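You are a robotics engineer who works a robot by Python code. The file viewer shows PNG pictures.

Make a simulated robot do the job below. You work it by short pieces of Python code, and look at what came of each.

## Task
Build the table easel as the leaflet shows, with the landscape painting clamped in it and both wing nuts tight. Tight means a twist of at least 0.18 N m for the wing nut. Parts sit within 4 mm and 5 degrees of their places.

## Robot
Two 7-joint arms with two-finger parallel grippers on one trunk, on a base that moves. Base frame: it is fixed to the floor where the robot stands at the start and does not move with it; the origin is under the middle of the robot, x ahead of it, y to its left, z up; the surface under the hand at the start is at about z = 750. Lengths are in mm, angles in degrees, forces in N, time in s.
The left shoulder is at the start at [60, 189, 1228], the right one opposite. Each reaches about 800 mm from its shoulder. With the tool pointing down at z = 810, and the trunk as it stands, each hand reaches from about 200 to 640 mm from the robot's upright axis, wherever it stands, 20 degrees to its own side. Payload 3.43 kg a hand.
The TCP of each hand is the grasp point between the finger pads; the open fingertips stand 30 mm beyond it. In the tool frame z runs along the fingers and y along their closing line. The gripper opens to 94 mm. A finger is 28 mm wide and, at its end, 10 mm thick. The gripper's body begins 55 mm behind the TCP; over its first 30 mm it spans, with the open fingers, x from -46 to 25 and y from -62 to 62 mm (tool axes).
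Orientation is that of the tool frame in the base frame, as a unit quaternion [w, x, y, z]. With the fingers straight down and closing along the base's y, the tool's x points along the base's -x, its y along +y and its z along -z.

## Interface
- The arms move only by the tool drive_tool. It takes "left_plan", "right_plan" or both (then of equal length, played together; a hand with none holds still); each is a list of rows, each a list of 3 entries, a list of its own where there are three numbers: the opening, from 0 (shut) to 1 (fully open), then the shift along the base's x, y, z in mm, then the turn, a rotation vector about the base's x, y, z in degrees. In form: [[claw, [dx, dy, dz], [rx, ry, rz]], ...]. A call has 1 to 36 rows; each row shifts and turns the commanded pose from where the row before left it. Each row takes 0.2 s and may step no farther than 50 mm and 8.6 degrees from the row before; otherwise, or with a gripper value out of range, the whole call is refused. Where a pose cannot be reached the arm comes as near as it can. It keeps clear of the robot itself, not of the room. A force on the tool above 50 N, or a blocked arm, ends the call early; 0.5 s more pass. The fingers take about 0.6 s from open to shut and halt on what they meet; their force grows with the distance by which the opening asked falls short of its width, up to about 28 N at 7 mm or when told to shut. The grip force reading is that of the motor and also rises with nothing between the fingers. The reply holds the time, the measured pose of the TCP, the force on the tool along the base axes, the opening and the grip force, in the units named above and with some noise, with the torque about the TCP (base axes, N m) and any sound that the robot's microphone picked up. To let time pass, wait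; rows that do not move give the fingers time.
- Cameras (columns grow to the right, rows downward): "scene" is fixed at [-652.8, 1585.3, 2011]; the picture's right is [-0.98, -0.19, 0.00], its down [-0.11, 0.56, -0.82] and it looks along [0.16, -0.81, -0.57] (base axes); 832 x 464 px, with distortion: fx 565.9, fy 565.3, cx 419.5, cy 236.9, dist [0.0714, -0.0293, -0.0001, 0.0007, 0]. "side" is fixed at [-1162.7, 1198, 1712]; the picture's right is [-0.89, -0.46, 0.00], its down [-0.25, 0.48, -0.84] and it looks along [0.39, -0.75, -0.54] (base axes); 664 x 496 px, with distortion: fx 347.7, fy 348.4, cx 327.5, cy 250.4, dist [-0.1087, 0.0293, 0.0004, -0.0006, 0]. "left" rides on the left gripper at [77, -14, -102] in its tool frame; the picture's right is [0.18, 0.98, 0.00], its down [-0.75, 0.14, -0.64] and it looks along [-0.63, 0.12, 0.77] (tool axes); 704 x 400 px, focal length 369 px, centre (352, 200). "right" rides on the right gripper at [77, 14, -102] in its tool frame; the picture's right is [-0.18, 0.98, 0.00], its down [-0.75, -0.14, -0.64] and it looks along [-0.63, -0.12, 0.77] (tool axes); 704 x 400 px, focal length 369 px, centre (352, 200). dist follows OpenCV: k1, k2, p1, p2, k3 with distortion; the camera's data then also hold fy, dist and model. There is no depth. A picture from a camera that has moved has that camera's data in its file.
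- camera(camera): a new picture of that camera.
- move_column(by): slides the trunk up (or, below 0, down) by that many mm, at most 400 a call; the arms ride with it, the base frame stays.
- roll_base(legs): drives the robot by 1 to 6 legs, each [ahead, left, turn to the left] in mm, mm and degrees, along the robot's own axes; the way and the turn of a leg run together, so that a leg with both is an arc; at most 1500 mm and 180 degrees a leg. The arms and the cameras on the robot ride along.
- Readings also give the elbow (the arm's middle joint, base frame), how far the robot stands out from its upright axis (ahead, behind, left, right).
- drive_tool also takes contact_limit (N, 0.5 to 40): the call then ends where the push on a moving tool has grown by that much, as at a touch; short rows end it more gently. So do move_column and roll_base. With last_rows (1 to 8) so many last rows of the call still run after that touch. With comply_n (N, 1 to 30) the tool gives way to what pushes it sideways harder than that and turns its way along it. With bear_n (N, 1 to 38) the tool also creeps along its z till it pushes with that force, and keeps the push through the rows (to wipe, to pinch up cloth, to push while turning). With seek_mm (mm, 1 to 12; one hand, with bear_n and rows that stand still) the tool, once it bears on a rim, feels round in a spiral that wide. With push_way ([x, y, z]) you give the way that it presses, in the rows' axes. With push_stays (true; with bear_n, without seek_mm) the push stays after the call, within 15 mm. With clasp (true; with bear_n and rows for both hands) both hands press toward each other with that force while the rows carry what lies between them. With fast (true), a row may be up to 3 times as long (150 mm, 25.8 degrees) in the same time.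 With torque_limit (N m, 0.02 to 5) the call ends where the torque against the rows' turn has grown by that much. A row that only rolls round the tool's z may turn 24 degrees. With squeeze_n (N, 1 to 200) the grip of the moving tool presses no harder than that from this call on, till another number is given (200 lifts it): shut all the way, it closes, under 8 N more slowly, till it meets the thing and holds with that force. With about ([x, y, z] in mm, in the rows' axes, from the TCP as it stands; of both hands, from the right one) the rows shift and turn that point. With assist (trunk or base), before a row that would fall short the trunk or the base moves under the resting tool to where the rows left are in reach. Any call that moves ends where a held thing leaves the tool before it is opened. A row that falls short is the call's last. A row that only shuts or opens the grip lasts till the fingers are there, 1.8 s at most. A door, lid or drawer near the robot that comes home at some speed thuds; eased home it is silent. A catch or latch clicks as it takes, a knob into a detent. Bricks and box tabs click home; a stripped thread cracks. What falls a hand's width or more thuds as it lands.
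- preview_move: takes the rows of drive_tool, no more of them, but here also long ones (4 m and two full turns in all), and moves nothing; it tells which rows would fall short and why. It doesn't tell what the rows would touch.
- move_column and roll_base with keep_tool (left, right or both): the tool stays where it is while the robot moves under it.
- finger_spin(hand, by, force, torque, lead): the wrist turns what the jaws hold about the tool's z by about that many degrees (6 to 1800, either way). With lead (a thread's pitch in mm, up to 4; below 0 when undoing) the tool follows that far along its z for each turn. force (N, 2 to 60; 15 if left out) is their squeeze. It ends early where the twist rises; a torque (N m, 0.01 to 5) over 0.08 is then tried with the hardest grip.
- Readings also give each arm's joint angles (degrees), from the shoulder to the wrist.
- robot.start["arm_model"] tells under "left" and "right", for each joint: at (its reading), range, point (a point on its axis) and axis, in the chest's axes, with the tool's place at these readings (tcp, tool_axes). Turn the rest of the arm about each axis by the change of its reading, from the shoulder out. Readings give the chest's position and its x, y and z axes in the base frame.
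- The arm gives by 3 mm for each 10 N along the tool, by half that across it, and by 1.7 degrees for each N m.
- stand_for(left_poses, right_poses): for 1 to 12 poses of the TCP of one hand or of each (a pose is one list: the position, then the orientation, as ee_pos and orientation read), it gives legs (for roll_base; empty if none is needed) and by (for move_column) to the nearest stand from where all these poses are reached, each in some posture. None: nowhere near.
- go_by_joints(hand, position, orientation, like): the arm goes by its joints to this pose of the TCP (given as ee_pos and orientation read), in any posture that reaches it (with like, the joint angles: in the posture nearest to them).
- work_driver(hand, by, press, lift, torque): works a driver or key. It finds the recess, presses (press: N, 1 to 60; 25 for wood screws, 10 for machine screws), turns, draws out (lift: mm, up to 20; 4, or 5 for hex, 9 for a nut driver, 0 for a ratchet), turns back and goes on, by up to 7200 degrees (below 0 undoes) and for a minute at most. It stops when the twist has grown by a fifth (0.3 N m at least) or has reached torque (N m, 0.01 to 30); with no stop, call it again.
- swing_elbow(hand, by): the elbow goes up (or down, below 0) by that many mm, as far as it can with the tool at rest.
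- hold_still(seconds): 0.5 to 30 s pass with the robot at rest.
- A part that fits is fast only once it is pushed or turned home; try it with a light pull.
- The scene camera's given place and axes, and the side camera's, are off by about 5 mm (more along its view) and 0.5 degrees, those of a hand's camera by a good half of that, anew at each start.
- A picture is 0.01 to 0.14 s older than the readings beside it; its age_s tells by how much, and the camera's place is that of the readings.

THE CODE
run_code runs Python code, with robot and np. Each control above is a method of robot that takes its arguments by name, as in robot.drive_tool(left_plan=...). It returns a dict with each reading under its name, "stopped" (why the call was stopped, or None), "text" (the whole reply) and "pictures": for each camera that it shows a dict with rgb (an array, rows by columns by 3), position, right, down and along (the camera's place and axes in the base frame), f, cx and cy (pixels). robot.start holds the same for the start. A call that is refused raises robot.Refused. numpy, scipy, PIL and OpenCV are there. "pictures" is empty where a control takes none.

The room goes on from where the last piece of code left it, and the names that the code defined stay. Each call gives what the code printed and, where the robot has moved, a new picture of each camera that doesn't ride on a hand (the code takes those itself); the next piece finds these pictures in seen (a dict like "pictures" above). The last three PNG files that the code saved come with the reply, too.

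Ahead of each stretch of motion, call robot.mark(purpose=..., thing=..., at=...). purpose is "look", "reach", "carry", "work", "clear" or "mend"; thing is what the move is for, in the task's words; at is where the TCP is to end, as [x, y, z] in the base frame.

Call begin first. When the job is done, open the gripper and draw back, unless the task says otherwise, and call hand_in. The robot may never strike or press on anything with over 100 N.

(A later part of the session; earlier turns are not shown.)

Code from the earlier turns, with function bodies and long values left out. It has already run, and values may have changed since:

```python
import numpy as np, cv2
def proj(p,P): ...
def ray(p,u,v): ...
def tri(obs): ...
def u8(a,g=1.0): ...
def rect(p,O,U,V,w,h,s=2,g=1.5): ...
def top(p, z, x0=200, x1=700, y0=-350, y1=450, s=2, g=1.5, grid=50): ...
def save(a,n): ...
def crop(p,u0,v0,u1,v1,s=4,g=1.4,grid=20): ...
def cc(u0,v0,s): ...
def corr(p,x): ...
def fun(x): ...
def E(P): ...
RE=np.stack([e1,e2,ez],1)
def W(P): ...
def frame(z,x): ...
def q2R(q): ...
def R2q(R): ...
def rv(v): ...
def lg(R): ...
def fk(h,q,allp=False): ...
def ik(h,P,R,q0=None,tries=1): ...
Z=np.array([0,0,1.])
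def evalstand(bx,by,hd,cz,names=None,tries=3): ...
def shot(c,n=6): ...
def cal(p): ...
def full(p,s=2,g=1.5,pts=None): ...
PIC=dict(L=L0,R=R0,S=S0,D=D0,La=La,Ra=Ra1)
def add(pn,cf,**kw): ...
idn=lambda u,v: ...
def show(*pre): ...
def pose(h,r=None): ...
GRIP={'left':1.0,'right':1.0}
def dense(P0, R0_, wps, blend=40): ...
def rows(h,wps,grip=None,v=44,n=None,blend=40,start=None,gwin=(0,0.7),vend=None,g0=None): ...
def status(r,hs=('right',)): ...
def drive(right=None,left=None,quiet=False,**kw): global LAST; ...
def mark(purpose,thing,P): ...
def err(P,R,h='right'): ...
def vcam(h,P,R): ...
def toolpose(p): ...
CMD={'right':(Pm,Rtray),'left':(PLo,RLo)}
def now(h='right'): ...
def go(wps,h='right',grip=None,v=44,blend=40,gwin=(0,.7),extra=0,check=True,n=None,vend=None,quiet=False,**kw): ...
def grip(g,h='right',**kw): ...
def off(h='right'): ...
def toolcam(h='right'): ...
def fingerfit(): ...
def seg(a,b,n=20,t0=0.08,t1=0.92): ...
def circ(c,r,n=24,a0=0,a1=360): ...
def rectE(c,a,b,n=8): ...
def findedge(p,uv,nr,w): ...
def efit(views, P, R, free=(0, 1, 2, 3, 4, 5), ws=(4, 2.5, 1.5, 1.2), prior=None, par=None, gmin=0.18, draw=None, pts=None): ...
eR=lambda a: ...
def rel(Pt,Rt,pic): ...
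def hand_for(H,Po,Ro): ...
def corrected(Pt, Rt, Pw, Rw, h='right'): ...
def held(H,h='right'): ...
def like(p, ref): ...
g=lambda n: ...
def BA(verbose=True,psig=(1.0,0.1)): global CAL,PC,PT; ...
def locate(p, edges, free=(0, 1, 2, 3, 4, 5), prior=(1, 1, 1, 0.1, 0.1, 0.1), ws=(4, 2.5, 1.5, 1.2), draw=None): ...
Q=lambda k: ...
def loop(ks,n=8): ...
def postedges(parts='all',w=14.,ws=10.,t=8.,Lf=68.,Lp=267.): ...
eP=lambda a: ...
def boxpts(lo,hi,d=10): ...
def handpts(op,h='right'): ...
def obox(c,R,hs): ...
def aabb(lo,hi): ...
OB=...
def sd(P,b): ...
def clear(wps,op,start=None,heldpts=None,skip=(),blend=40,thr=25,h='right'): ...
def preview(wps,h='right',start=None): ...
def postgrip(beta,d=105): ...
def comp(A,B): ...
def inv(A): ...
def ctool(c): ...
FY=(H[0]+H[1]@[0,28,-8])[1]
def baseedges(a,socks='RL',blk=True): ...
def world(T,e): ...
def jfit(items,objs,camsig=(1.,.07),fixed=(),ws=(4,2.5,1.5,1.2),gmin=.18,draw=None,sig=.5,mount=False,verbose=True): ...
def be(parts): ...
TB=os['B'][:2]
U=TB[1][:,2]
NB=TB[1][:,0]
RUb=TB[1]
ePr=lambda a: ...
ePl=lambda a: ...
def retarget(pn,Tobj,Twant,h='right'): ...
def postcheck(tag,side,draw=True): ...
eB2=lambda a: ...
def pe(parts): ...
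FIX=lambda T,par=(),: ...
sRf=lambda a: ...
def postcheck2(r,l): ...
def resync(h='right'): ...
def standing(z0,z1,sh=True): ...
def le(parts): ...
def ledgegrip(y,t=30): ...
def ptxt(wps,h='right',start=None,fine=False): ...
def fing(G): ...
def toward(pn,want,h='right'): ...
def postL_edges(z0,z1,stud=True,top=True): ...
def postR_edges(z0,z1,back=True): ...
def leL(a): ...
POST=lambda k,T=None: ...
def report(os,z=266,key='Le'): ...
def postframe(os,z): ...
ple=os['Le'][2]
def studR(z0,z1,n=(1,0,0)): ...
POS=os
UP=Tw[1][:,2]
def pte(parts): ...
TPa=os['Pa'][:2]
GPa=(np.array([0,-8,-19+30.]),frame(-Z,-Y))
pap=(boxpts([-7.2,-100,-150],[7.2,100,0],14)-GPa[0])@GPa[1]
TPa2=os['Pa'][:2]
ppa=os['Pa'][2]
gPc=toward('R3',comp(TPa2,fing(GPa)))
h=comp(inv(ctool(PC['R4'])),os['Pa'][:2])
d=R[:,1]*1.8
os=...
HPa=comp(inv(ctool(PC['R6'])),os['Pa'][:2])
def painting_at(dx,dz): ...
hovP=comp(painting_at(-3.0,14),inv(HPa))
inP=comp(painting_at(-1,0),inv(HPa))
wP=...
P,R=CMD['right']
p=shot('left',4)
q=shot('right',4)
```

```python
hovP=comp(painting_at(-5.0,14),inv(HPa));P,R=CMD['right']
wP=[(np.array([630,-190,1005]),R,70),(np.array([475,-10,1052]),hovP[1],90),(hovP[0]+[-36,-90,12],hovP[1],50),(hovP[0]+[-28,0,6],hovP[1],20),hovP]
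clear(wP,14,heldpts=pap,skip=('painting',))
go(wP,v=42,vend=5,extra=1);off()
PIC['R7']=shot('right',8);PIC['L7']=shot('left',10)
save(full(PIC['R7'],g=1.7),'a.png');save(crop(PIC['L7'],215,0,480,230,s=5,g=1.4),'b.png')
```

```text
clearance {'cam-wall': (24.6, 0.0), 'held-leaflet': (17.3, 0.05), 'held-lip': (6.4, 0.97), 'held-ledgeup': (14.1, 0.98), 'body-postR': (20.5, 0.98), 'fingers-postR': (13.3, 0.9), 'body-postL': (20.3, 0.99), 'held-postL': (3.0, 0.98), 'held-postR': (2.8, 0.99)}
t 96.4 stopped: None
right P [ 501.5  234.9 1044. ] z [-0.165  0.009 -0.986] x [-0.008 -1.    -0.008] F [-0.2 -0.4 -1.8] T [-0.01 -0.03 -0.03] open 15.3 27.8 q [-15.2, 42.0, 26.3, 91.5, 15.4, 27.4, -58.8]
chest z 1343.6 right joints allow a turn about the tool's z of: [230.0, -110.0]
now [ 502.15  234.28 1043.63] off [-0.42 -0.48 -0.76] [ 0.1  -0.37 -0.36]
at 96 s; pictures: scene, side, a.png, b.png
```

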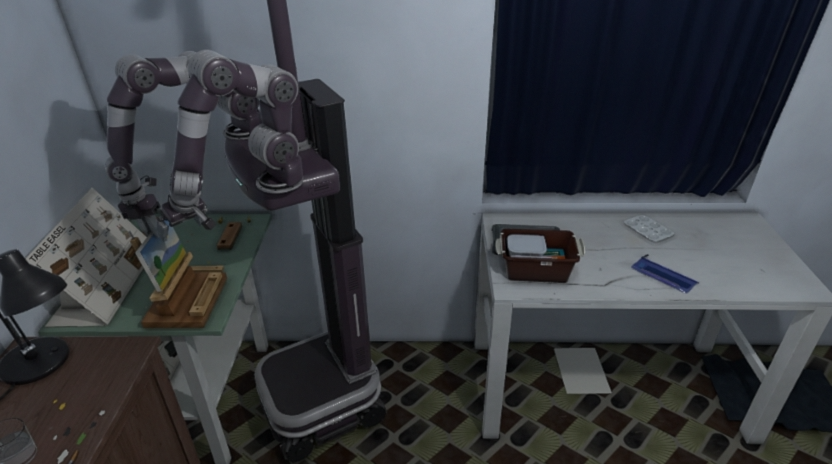

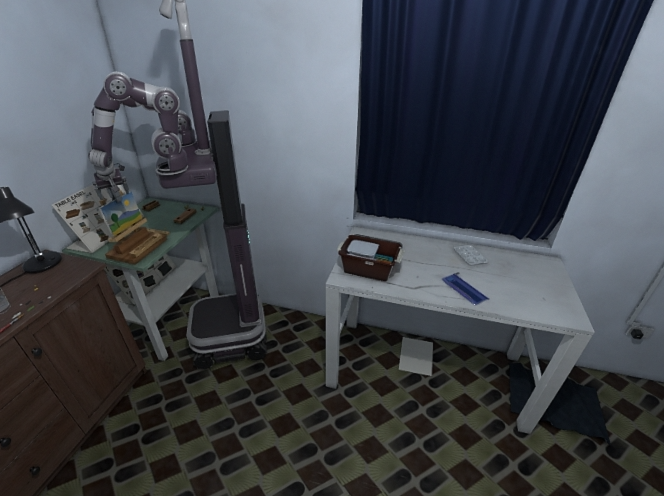

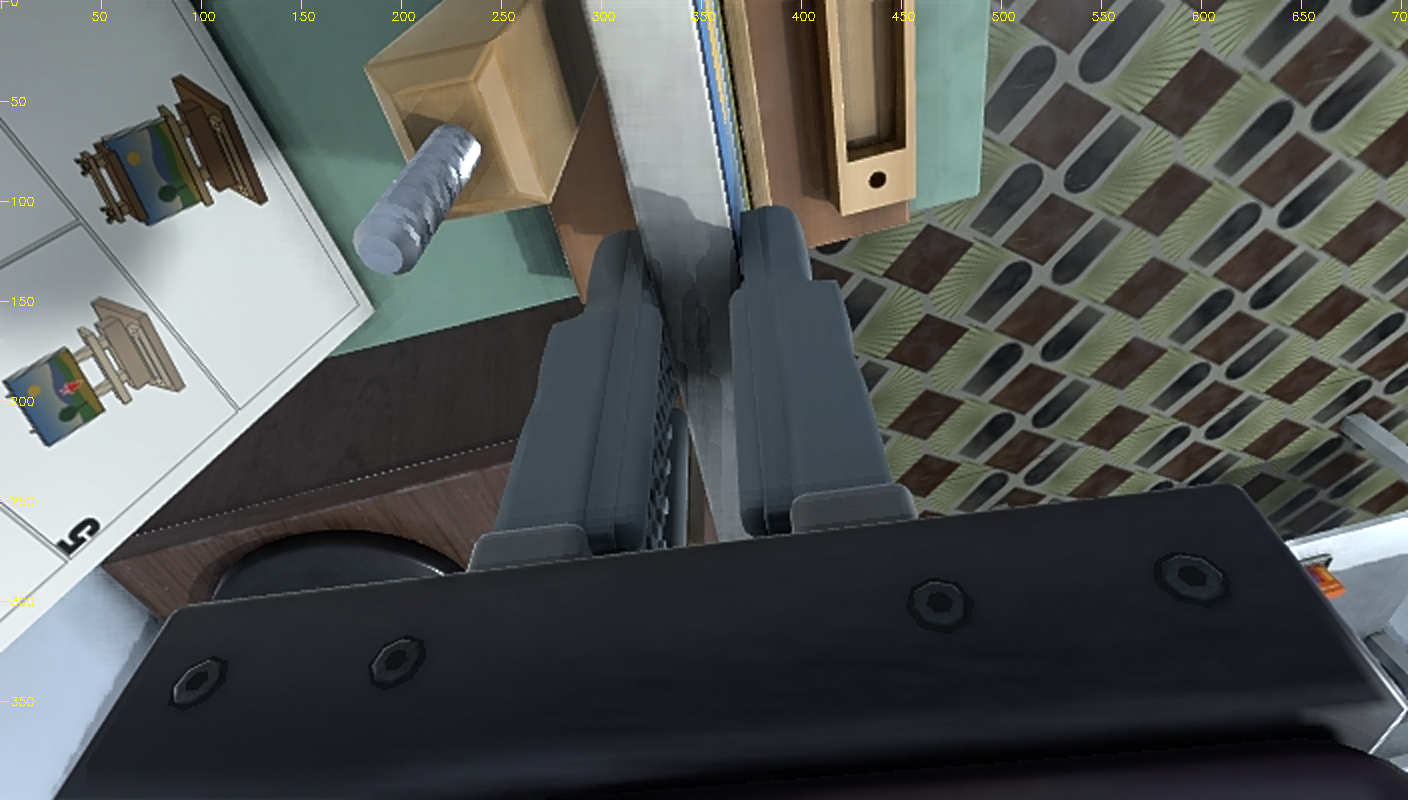

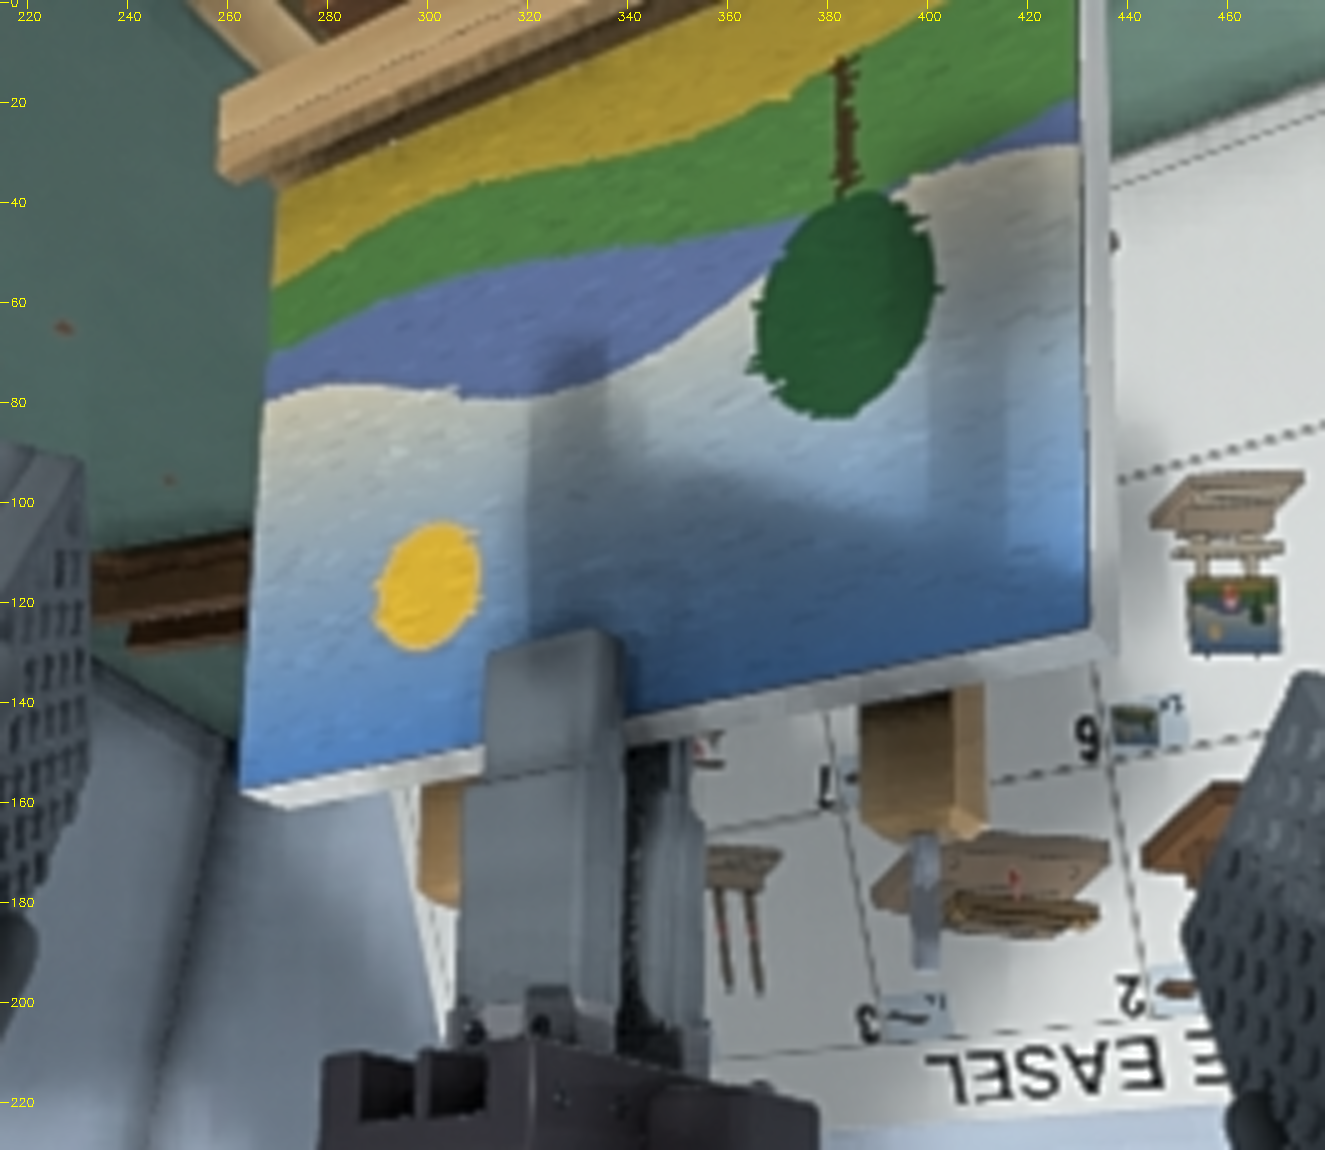

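```python
TLf=comp(TB,(np.array([.4,0,43.]),rv([0,.3,0])))
def leF(a):
    hx,hy,xb,xf,hl,lh,lw,t=a
    return np.vstack([seg([xf,-110,-t],[xf,-55,-t],8),seg([xf+lw,-110,lh],[xf+lw,-10,lh],12),seg([xf,-110,-t],[xf,-110,lh],4)])
postTopR=lambda a:np.vstack([seg([a[0],-a[1],a[2]],[a[0],0,a[2]],6),seg([-a[0],a[1],a[2]],[0,a[1],a[2]],5),seg([-a[0],a[1],a[2]-30],[-a[0],a[1],a[2]],8),seg([a[0],-a[1],a[2]-18],[a[0],-a[1],a[2]],8),circ([0,0,a[3]-.7],2.9,12,0,150)])
Ttray=(np.array([387.0,158.3,798.]),rv([0,0,-.2]))
eTr=np.vstack([circ([0,170,0],4.6,10),seg([20,70,0],[20,185,0],10),seg([-20,70,0],[-20,185,0],10),seg([-20,185,0],[20,185,0],6)])
its=[('L3','PL',postL_edges(100,260)),('L3','PR',postL_edges(95,260)),('L3','Le',leF),('L7','Le',leF),('L7','PL',postL_edges(245,260)),('L7','Pa',pte('rf lf=-110:0 tf=-100:-45 tf=20:100 tb=-100:-75 tr bf=-100:0')),('R7','Pa',pte('tf=-60:-15 tb=-60:-20')),('R7','PR',postTopR),('R7','Tr',eTr)]
Ppar=lambda k:dict(T=POS[k][:2],s=[.15,.15,.3,.2,.2,.3],par=[8,10,265.3,294],ps=[.1,.1,1,1.5])
os=jfit(its,dict(Le=dict(T=TLf,s=[.3,.3,.3,.1,.3,.2],par=ple,ps=[.01]*8),PL=Ppar('PL'),PR=Ppar('PR'),Tr=dict(T=Ttray,s=[.5,.5,.3,.05,.05,.2]),Pa=dict(T=comp(ctool(cal(PIC['R7'])),HPa),s=[1,2,2,.4,.3,.3],par=[100,150,7.5],ps=[.3,.5,.15])),ws=(6,4,2,1.3),draw=['R7','L7'])
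for k in('PR','PL'): print(k,(RUb.T@(os[k][0]+os[k][1][:,2]*266-TB[0])).round(2),os[k][2].round(2))
d=comp(inv(TB),os['Pa'][:2]);print('painting',d[0].round(2),lg(d[1]).round(2),os['Pa'][2].round(2),'bottom',(d[0]-150*d[1][:,2]).round(2))
```

```text
med [('L3', 'PL', 56, 0.25), ('L3', 'PR', 57, 0.27), ('L3', 'Le', 23, 0.27), ('L7', 'Le', 24, 0.3), ('L7', 'PL', 57, 0.24), ('L7', 'Pa', 68, 0.11), ('R7', 'Pa', 10, 0.17), ('R7', 'PR', 39, 0.06), ('R7', 'Tr', 33, 0.24)]
  L3 [ 0.3   0.36  0.78 -0.04  0.02 -0.  ]
  L7 [-0.16  0.69  0.11 -0.04  0.   -0.02]
  R7 [0.53 0.53 0.28 0.   0.03 0.03]
  Le [-0.3   0.   -0.38  0.01 -0.41  0.02  0.    0.   -0.   -0.    0.   -0.
 -0.   -0.  ] sd [0.26 0.27 0.28 0.1  0.28 0.17 0.01 0.01 0.01 0.01 0.01 0.01 0.01 0.01]
  PL [ 0.04  0.    0.37  0.13  0.32 -0.16 -0.09 -0.09  4.17  0.  ] sd [0.15 0.14 0.29 0.1  0.17 0.28 0.09 0.06 0.52 1.5 ]
  PR [-0.   -0.01 -0.07 -0.05 -0.01 -0.03  0.02 -0.   -0.39 -0.83] sd [0.14 0.14 0.29 0.07 0.07 0.27 0.06 0.06 0.47 0.47]
  Tr [ 0.37  0.03 -0.01  0.    0.   -0.02] sd [0.4  0.38 0.29 0.05 0.05 0.15]
  Pa [-0.32  0.18 -1.17  0.48 -0.19  0.04 -0.06 -0.05 -0.02] sd [0.36 0.36 0.41 0.12 0.17 0.18 0.22 0.38 0.07]
PR [  2.62 -54.95 226.87] [  8.02  10.   264.91 293.17]
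PL [  3.81  54.31 227.17] [  7.91   9.91 269.47 294.  ]
painting [-19.09  -0.26 205.03] [ 0.64 -0.06 -0.3 ] [ 99.94 149.95   7.48] bottom [-18.93   1.4   55.04]
at 96 s; pictures: e0.png, e1.png
```

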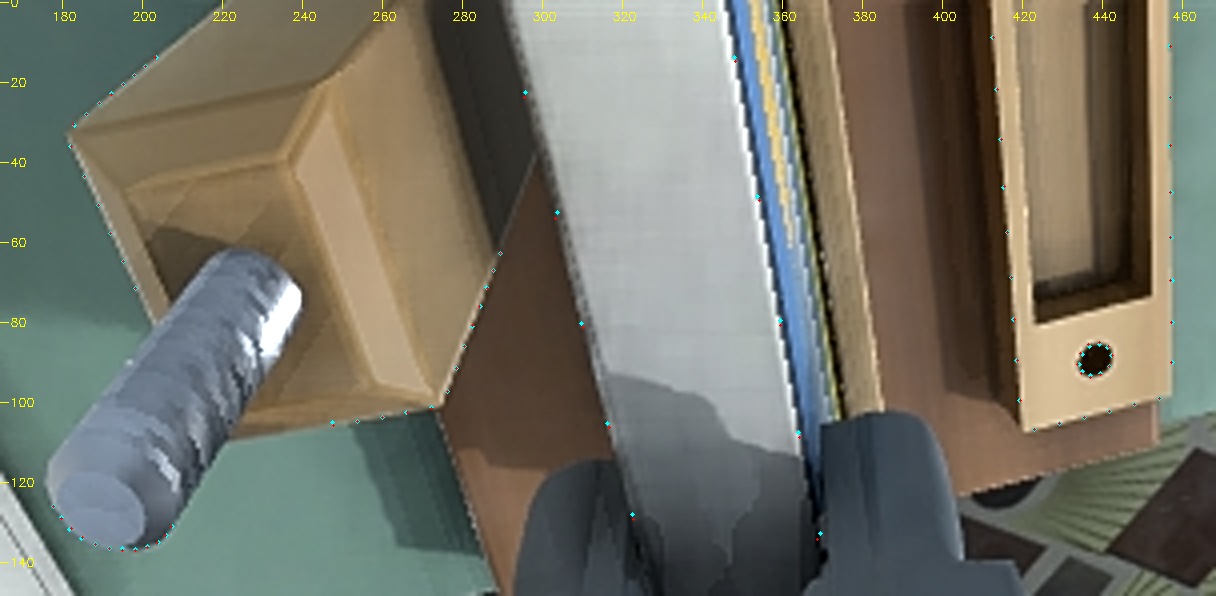

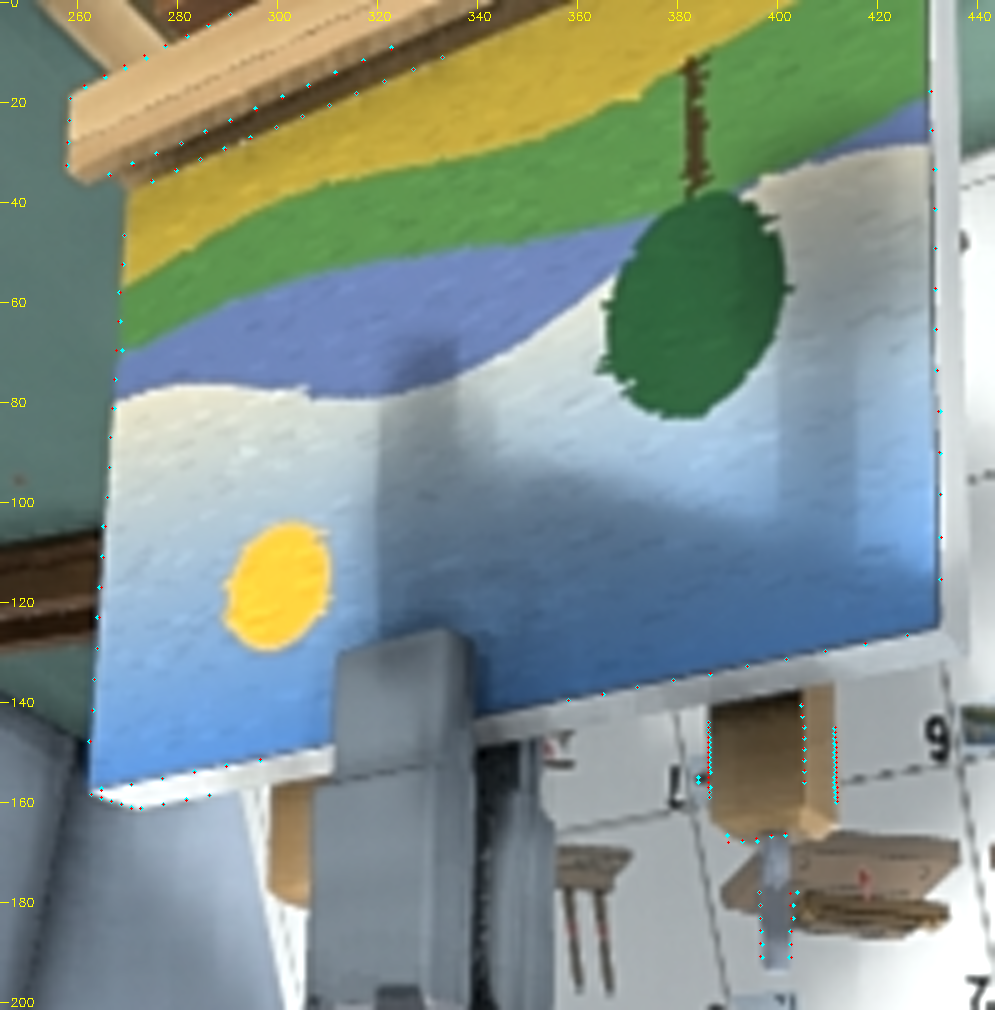

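```python
Tw=comp(TB,(np.array([-14.0,0,43+150+6.]),rv([0,.5,0])));Pn,Rn=retarget('R7',os['Pa'][:2],Tw);Pstart=pose('right')[0]
pl=rows('right',[(Pn,Rn)],start=CMD['right'],v=5)+[[GRIP['right'],(RE@(-2.*UP)).tolist(),[0,0,0]]]*5
mark('carry','landscape painting',Pn-6*UP)
r=drive(right=pl,contact_limit=5);CMD['right']=(Pn-10*UP,Rn)
if r['stopped']: resync()
print('went',(Pstart-pose('right')[0])@U,(Pstart-pose('right')[0])@NB)
PIC['R8']=shot('right',8);PIC['L8']=shot('left',10)
save(full(PIC['R8'],g=1.7),'a.png');save(crop(PIC['L8'],215,0,480,230,s=5,g=1.4),'b.png')
```

```text
t 98.5 stopped: stopped in row 7 (right hand): the force on the tool changed by as much as was asked; the commanded pose now lies on the row's line, as far along as the tool got
right P [ 504.2  234.5 1030.7] z [-0.176 -0.003 -0.984] x [ 0.002 -1.     0.003] F [ 0.2  0.8 -0.3] T [ 0.01 -0.05 -0.03] open 15.3 27.8 q [-14.9, 44.7, 26.1, 89.2, 14.8, 28.0, -59.0]
chest z 1343.5 right joints allow a turn about the tool's z of: [230.0, -110.0] stopped in row 7 (right hand): the force on the tool changed by as much as was asked; the commanded pose now lies on the row's line, as far along as the tool got
went 12.679863385311872 -4.822931153671876
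at 98 s; pictures: scene, side, a.png, b.png
```

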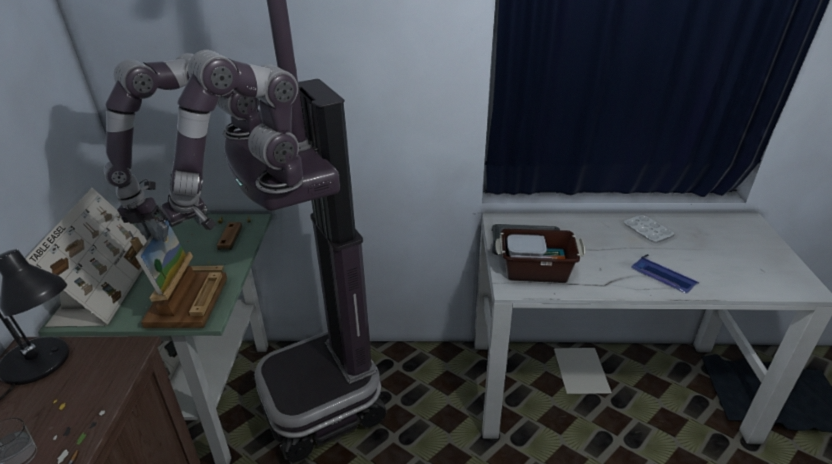

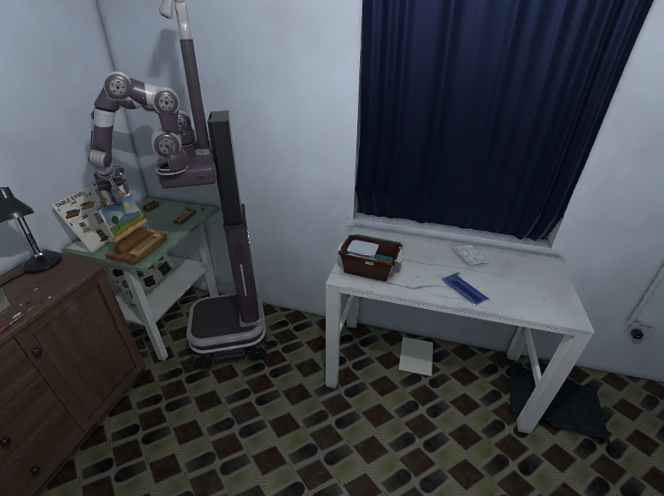

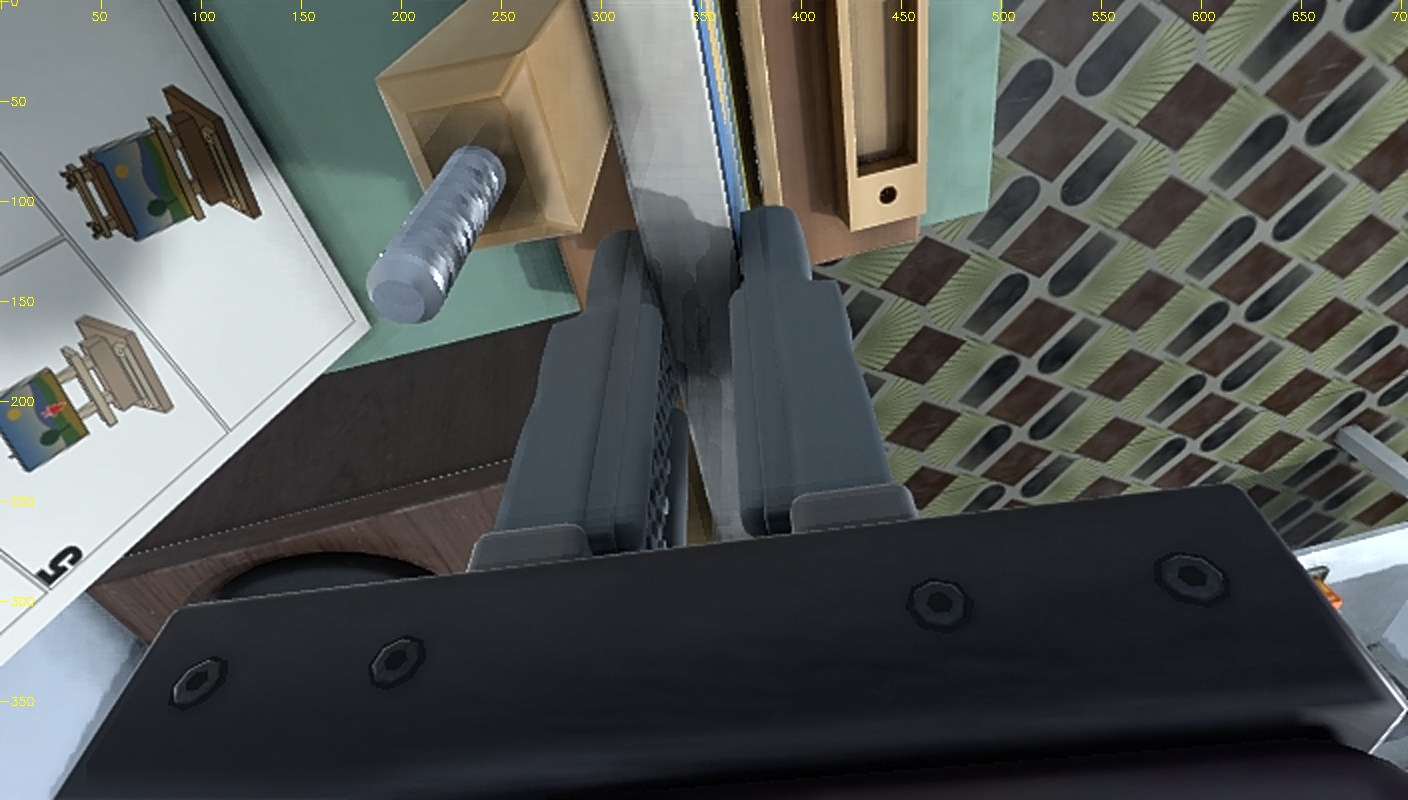

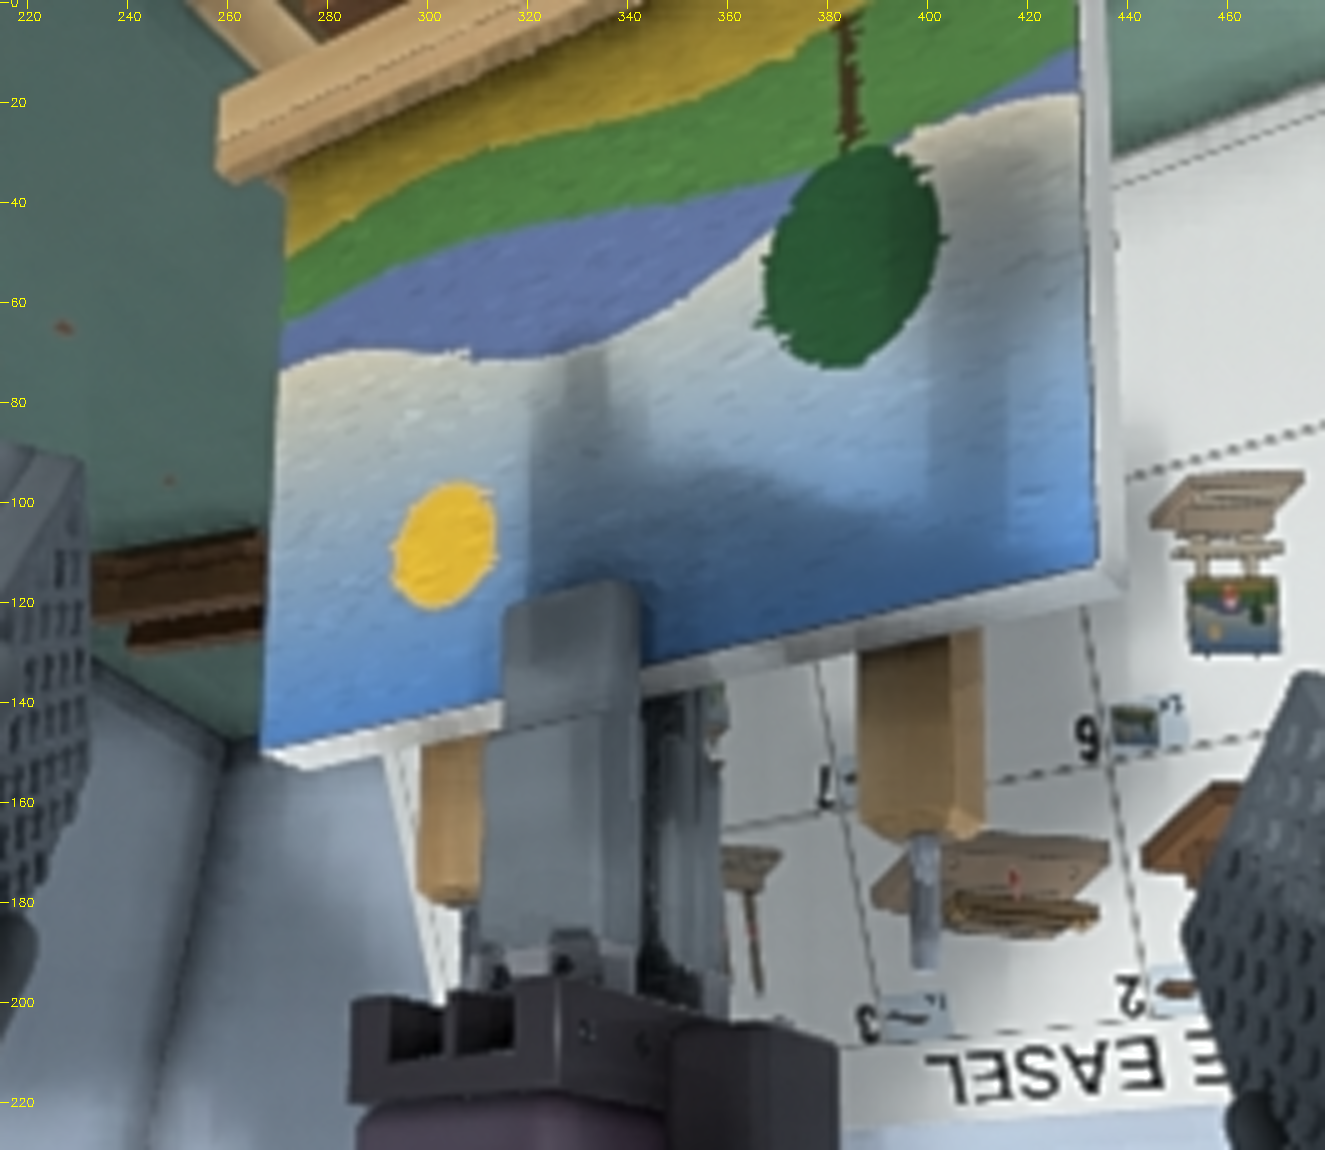

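```python
def ce(parts):
    def fn(a):
        hx,hy,xb,xf,hl,t,rh,rw=a;e=[]
        for s in parts.split():
            k,_,rg=s.partition('=');y0,y1=(map(float,rg.split(':')) if rg else (-hl,hl));n=max(4,min(20,int((y1-y0)/7)))
            if k in('hR','hL'): e.append(rectE([0,-55 if k=='hR' else 55,0],hx,hy,6))
            if k=='back': e.append(seg([xb,y0,0],[xb,y1,0],n))
            if k=='front': e.append(seg([xf,y0,0],[xf,y1,0],n))
            if k=='fbot': e.append(seg([xf,y0,-t-rh],[xf,y1,-t-rh],n))
            if k in('eR','eL'): y=-hl if k=='eR' else hl;e.append(seg([xf,y,0],[xb,y,0],8))
            if k=='prof': y=hl;e+=[seg([xf+rw,y,-t],[xb-rw,y,-t],8),seg([xf+rw,y,-t],[xf+rw,y,-t-rh],4),seg([xf,y,-t-rh],[xf+rw,y,-t-rh],4),seg([xb-rw,y,-t-rh],[xb,y,-t-rh],4),seg([xb,y,0],[xb,y,-t-rh],6)]
        return np.vstack(e)
    return fn
its=[('R','C',ce('hR hL back front eR eL')),('Rn','C',ce('hR back=-85:50 front=0:60')),('Rp','C',ce('hL hR back eL prof')),('Rs','C',ce('front=-55:70 back=-55:-25')),('Ru','C',ce('hR back=-70:-20'))]
os=jfit(its,dict(C=dict(T=(np.array([432.8,-134.5,772.]),rv([0,0,.7])),s=[2,2,.7,.05,.05,.5],par=[16.8,20.9,16,-32,85,14,8,7],ps=[.3,.3,1,2,1,1,1,1])),fixed=('R',),ws=(7,4,2,1.3),draw=['Rp','R'])
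TC=os['C'][:2];pc=os['C'][2];print(TC[0],lg(TC[1]),pc.round(2))
```

```text
med [('R', 'C', 104, 0.09), ('Rn', 'C', 51, 0.11), ('Rp', 'C', 98, 0.13), ('Rs', 'C', 21, 0.17), ('Ru', 'C', 31, 0.12)]
  Rn [-0.92  0.56  0.21 -0.03  0.01 -0.  ]
  Rp [-0.68 -0.28  1.29 -0.05  0.01 -0.03]
  Rs [-1.27  0.06  0.4   0.01 -0.03  0.01]
  Ru [-0.   -0.54 -0.42  0.02 -0.01  0.01]
  C [-0.3   1.02  0.3   0.05 -0.02 -0.05  0.23  0.24  0.86 -1.99 -4.91  4.26
 -1.1   1.13] sd [0.19 0.11 0.39 0.04 0.05 0.06 0.08 0.11 0.08 0.13 0.13 0.11 0.14 0.2 ]
[ 432.48266274 -133.48797045  772.29867423] [ 0.04794285 -0.01892971  0.65243009] [ 17.03  21.14  16.86 -33.99  80.09  18.26   6.9    8.13]
at 98 s; pictures: e0.png, e1.png
```

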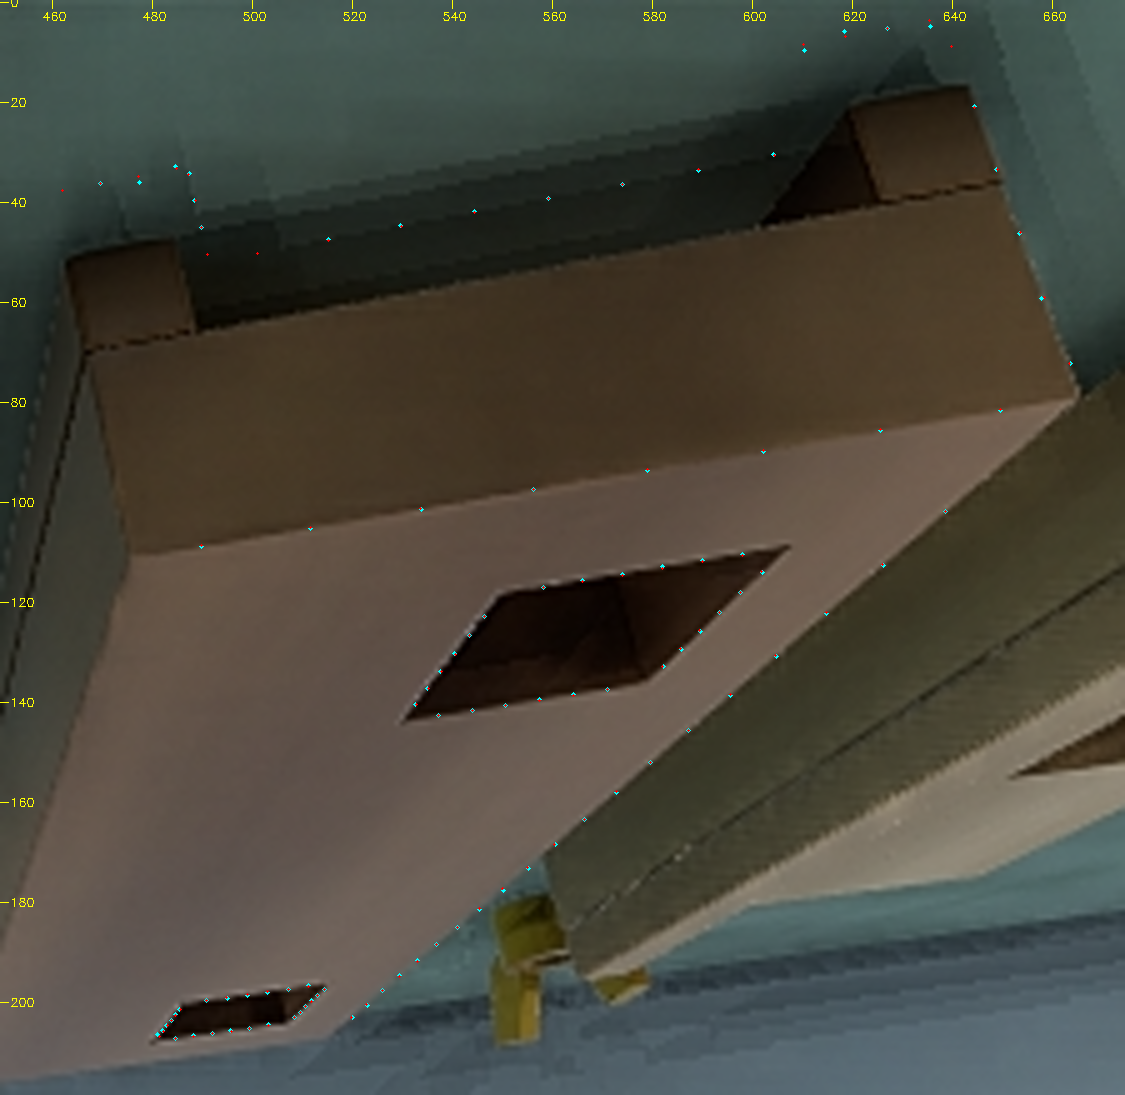

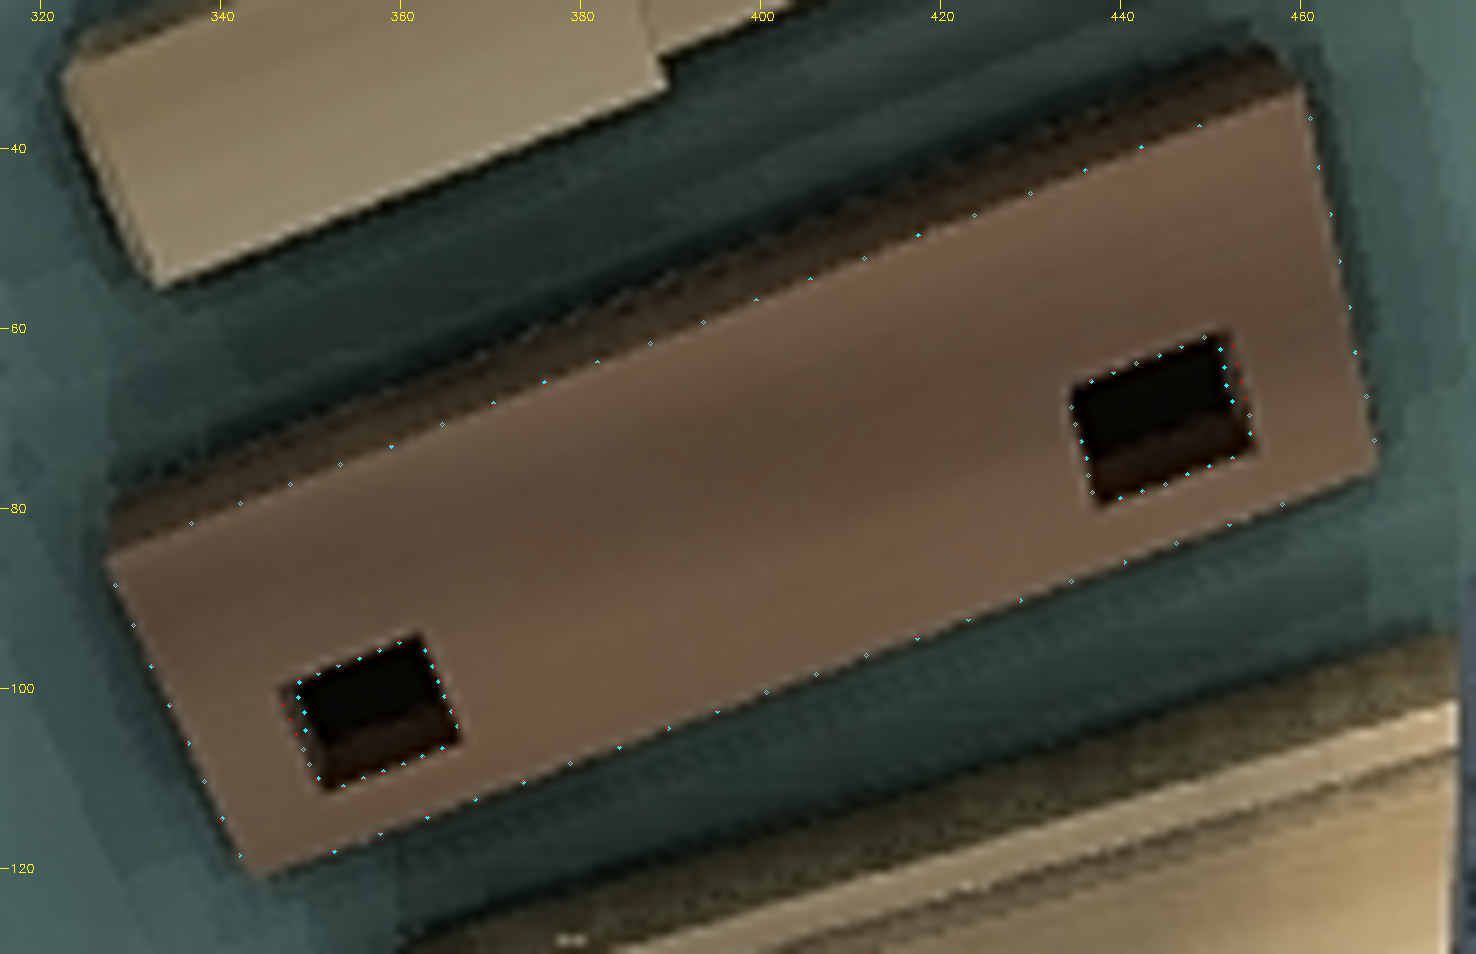

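```python
import inspect
PIC['R9']=shot('right',4);PIC['L9']=shot('left',6);PIC['S9']=shot('scene',4)
save(full(PIC['R9']),'a.png');save(full(PIC['L9']),'b.png');
uv=proj(cal(PIC['S9']),[W(np.array([450,50,850.]))])[0].astype(int);print(uv)
save(crop(PIC['S9'],uv[0]-130,uv[1]-90,uv[0]+130,uv[1]+90,5),'c.png')
```

```text
[201 244]
at 98 s; pictures: a.png, b.png, c.png
```

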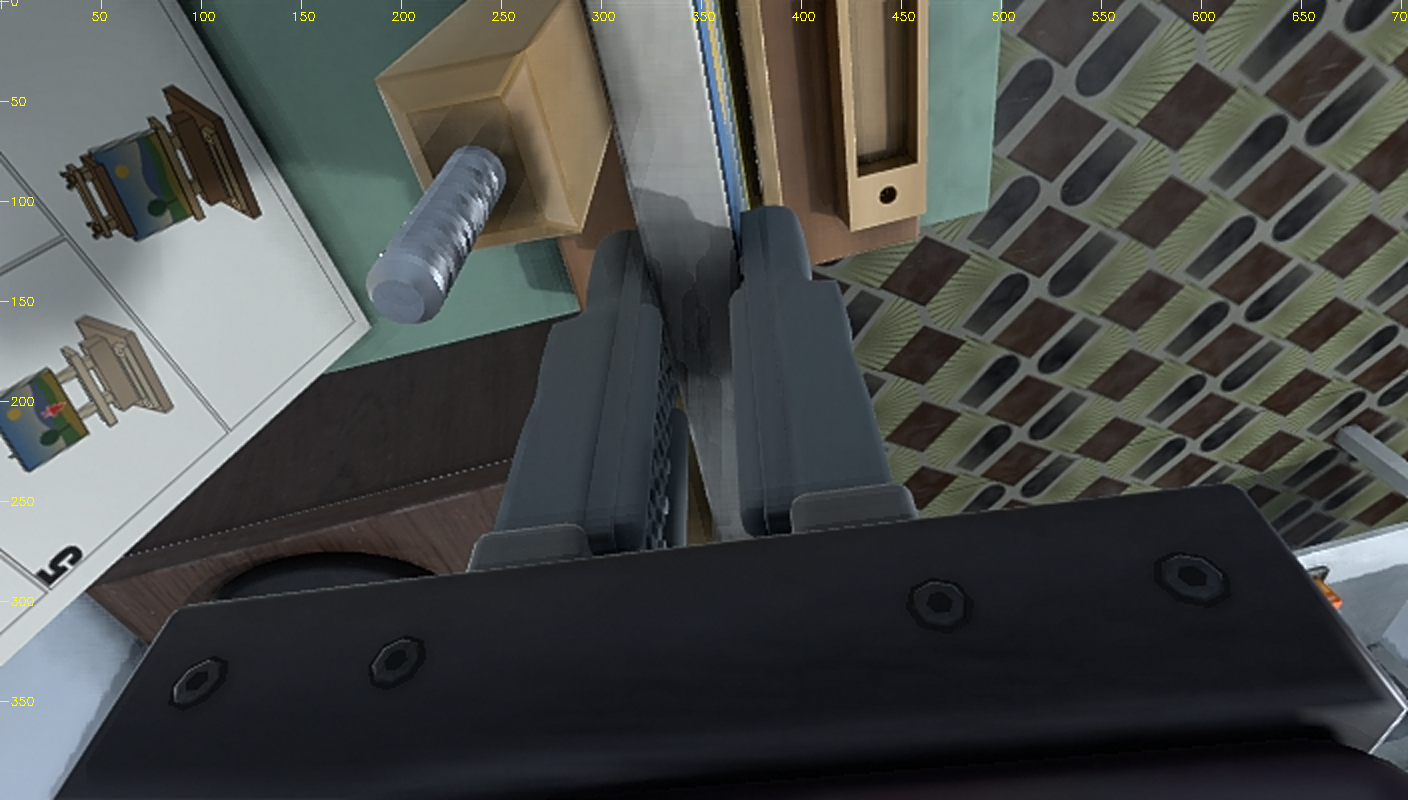

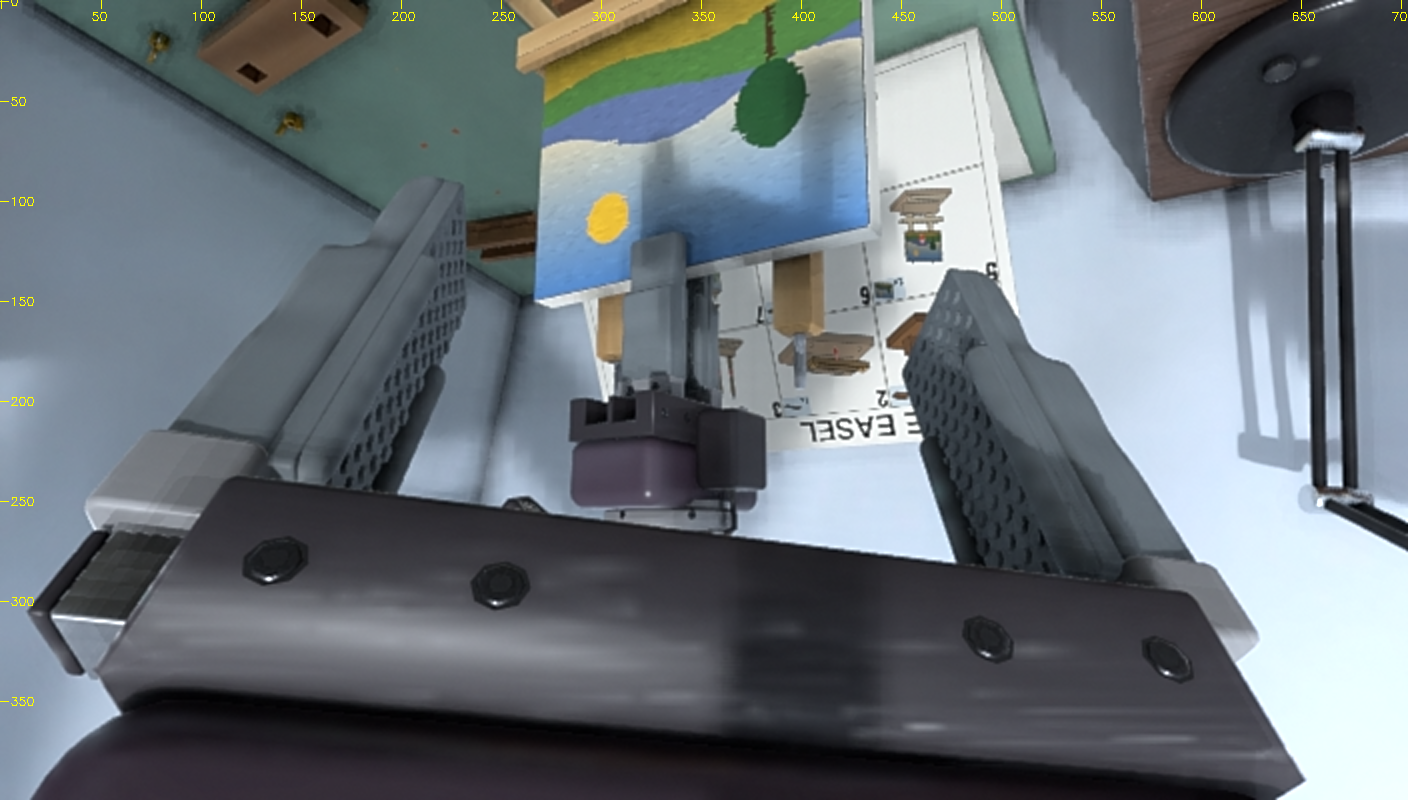

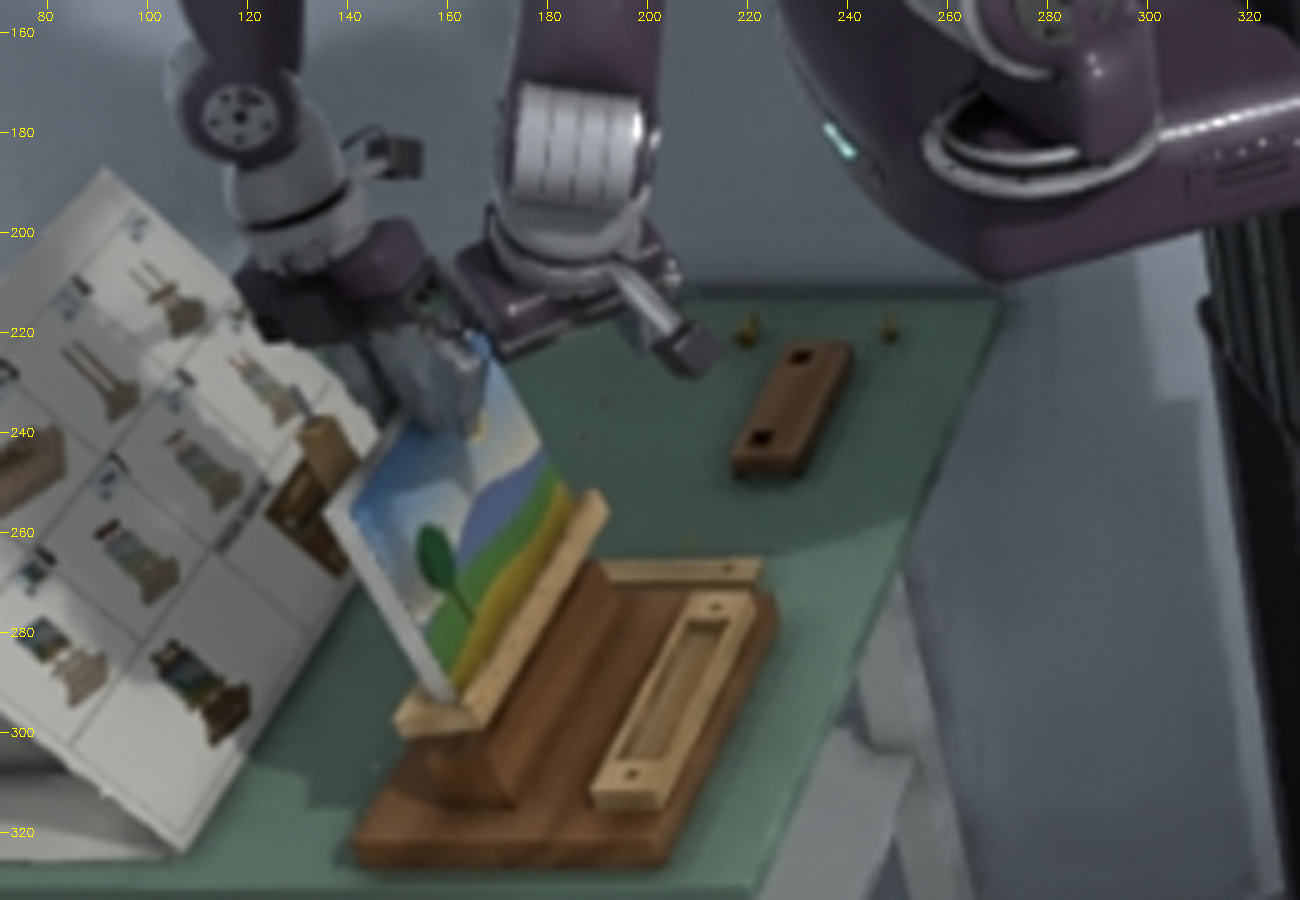

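```python
OB['painting']=obox(TB[0]+RUb@[-15,0,118],RUb,[8,100,75])
for k,s in(('studR',-55),('studL',55)): OB[k]=obox(TB[0]+RUb@[2.6,s,242],RUb,[3,3,13])
for k,s in(('postR',-55),('postL',55)): OB[k]=obox(TB[0]+RUb@[1.3,s,115],RUb,[9.5,10,115])
print(TC,pc)
GC=fing((TC[0]+TC[1]@[-8.5,0,12],frame(-Z,-TC[1][:,1])))
P0,R0=CMD['right']
HC=(GC[0]+[0,0,55],GC[1])
wps=[(P0+U*118,R0,50),(np.array([450,-60,1090.]),GC[1],120),(HC[0]+[0,0,60],HC[1],50),HC]
print(ptxt(wps,fine=True));print(len(rows('right',wps,start=CMD['right'])))
clear(wps,70)
print(ptxt([GC],start=HC) if 0 else ptxt(wps+[GC]))
clear([GC],70,start=HC)
```

```text
(array([ 432.48266274, -133.48797045,  772.29867423]), array([[ 9.99935114e-01, -1.13869439e-02, -3.25614532e-04],
       [ 1.13866674e-02,  9.99934818e-01, -8.38623469e-04],
       [ 3.35142666e-04,  8.34861390e-04,  9.99999595e-01]])) [ 17.02585394  21.13902588  16.85977972 -33.9876549   80.0862174
  18.26465998   6.8962629    8.1334465 ]
every row is in reach
17
clearance {'fingers-postR': (24.4, 0.0), 'body-studR': (17.3, 0.0), 'body-studL': (14.3, 0.0), 'fingers-studR': (23.6, 0.28)}
every row is in reach
clearance {'fingers-clamp': (7.1, 0.64), 'fingers-table': (4.3, 0.91)}
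at 98 s; pictures: scene, side
```

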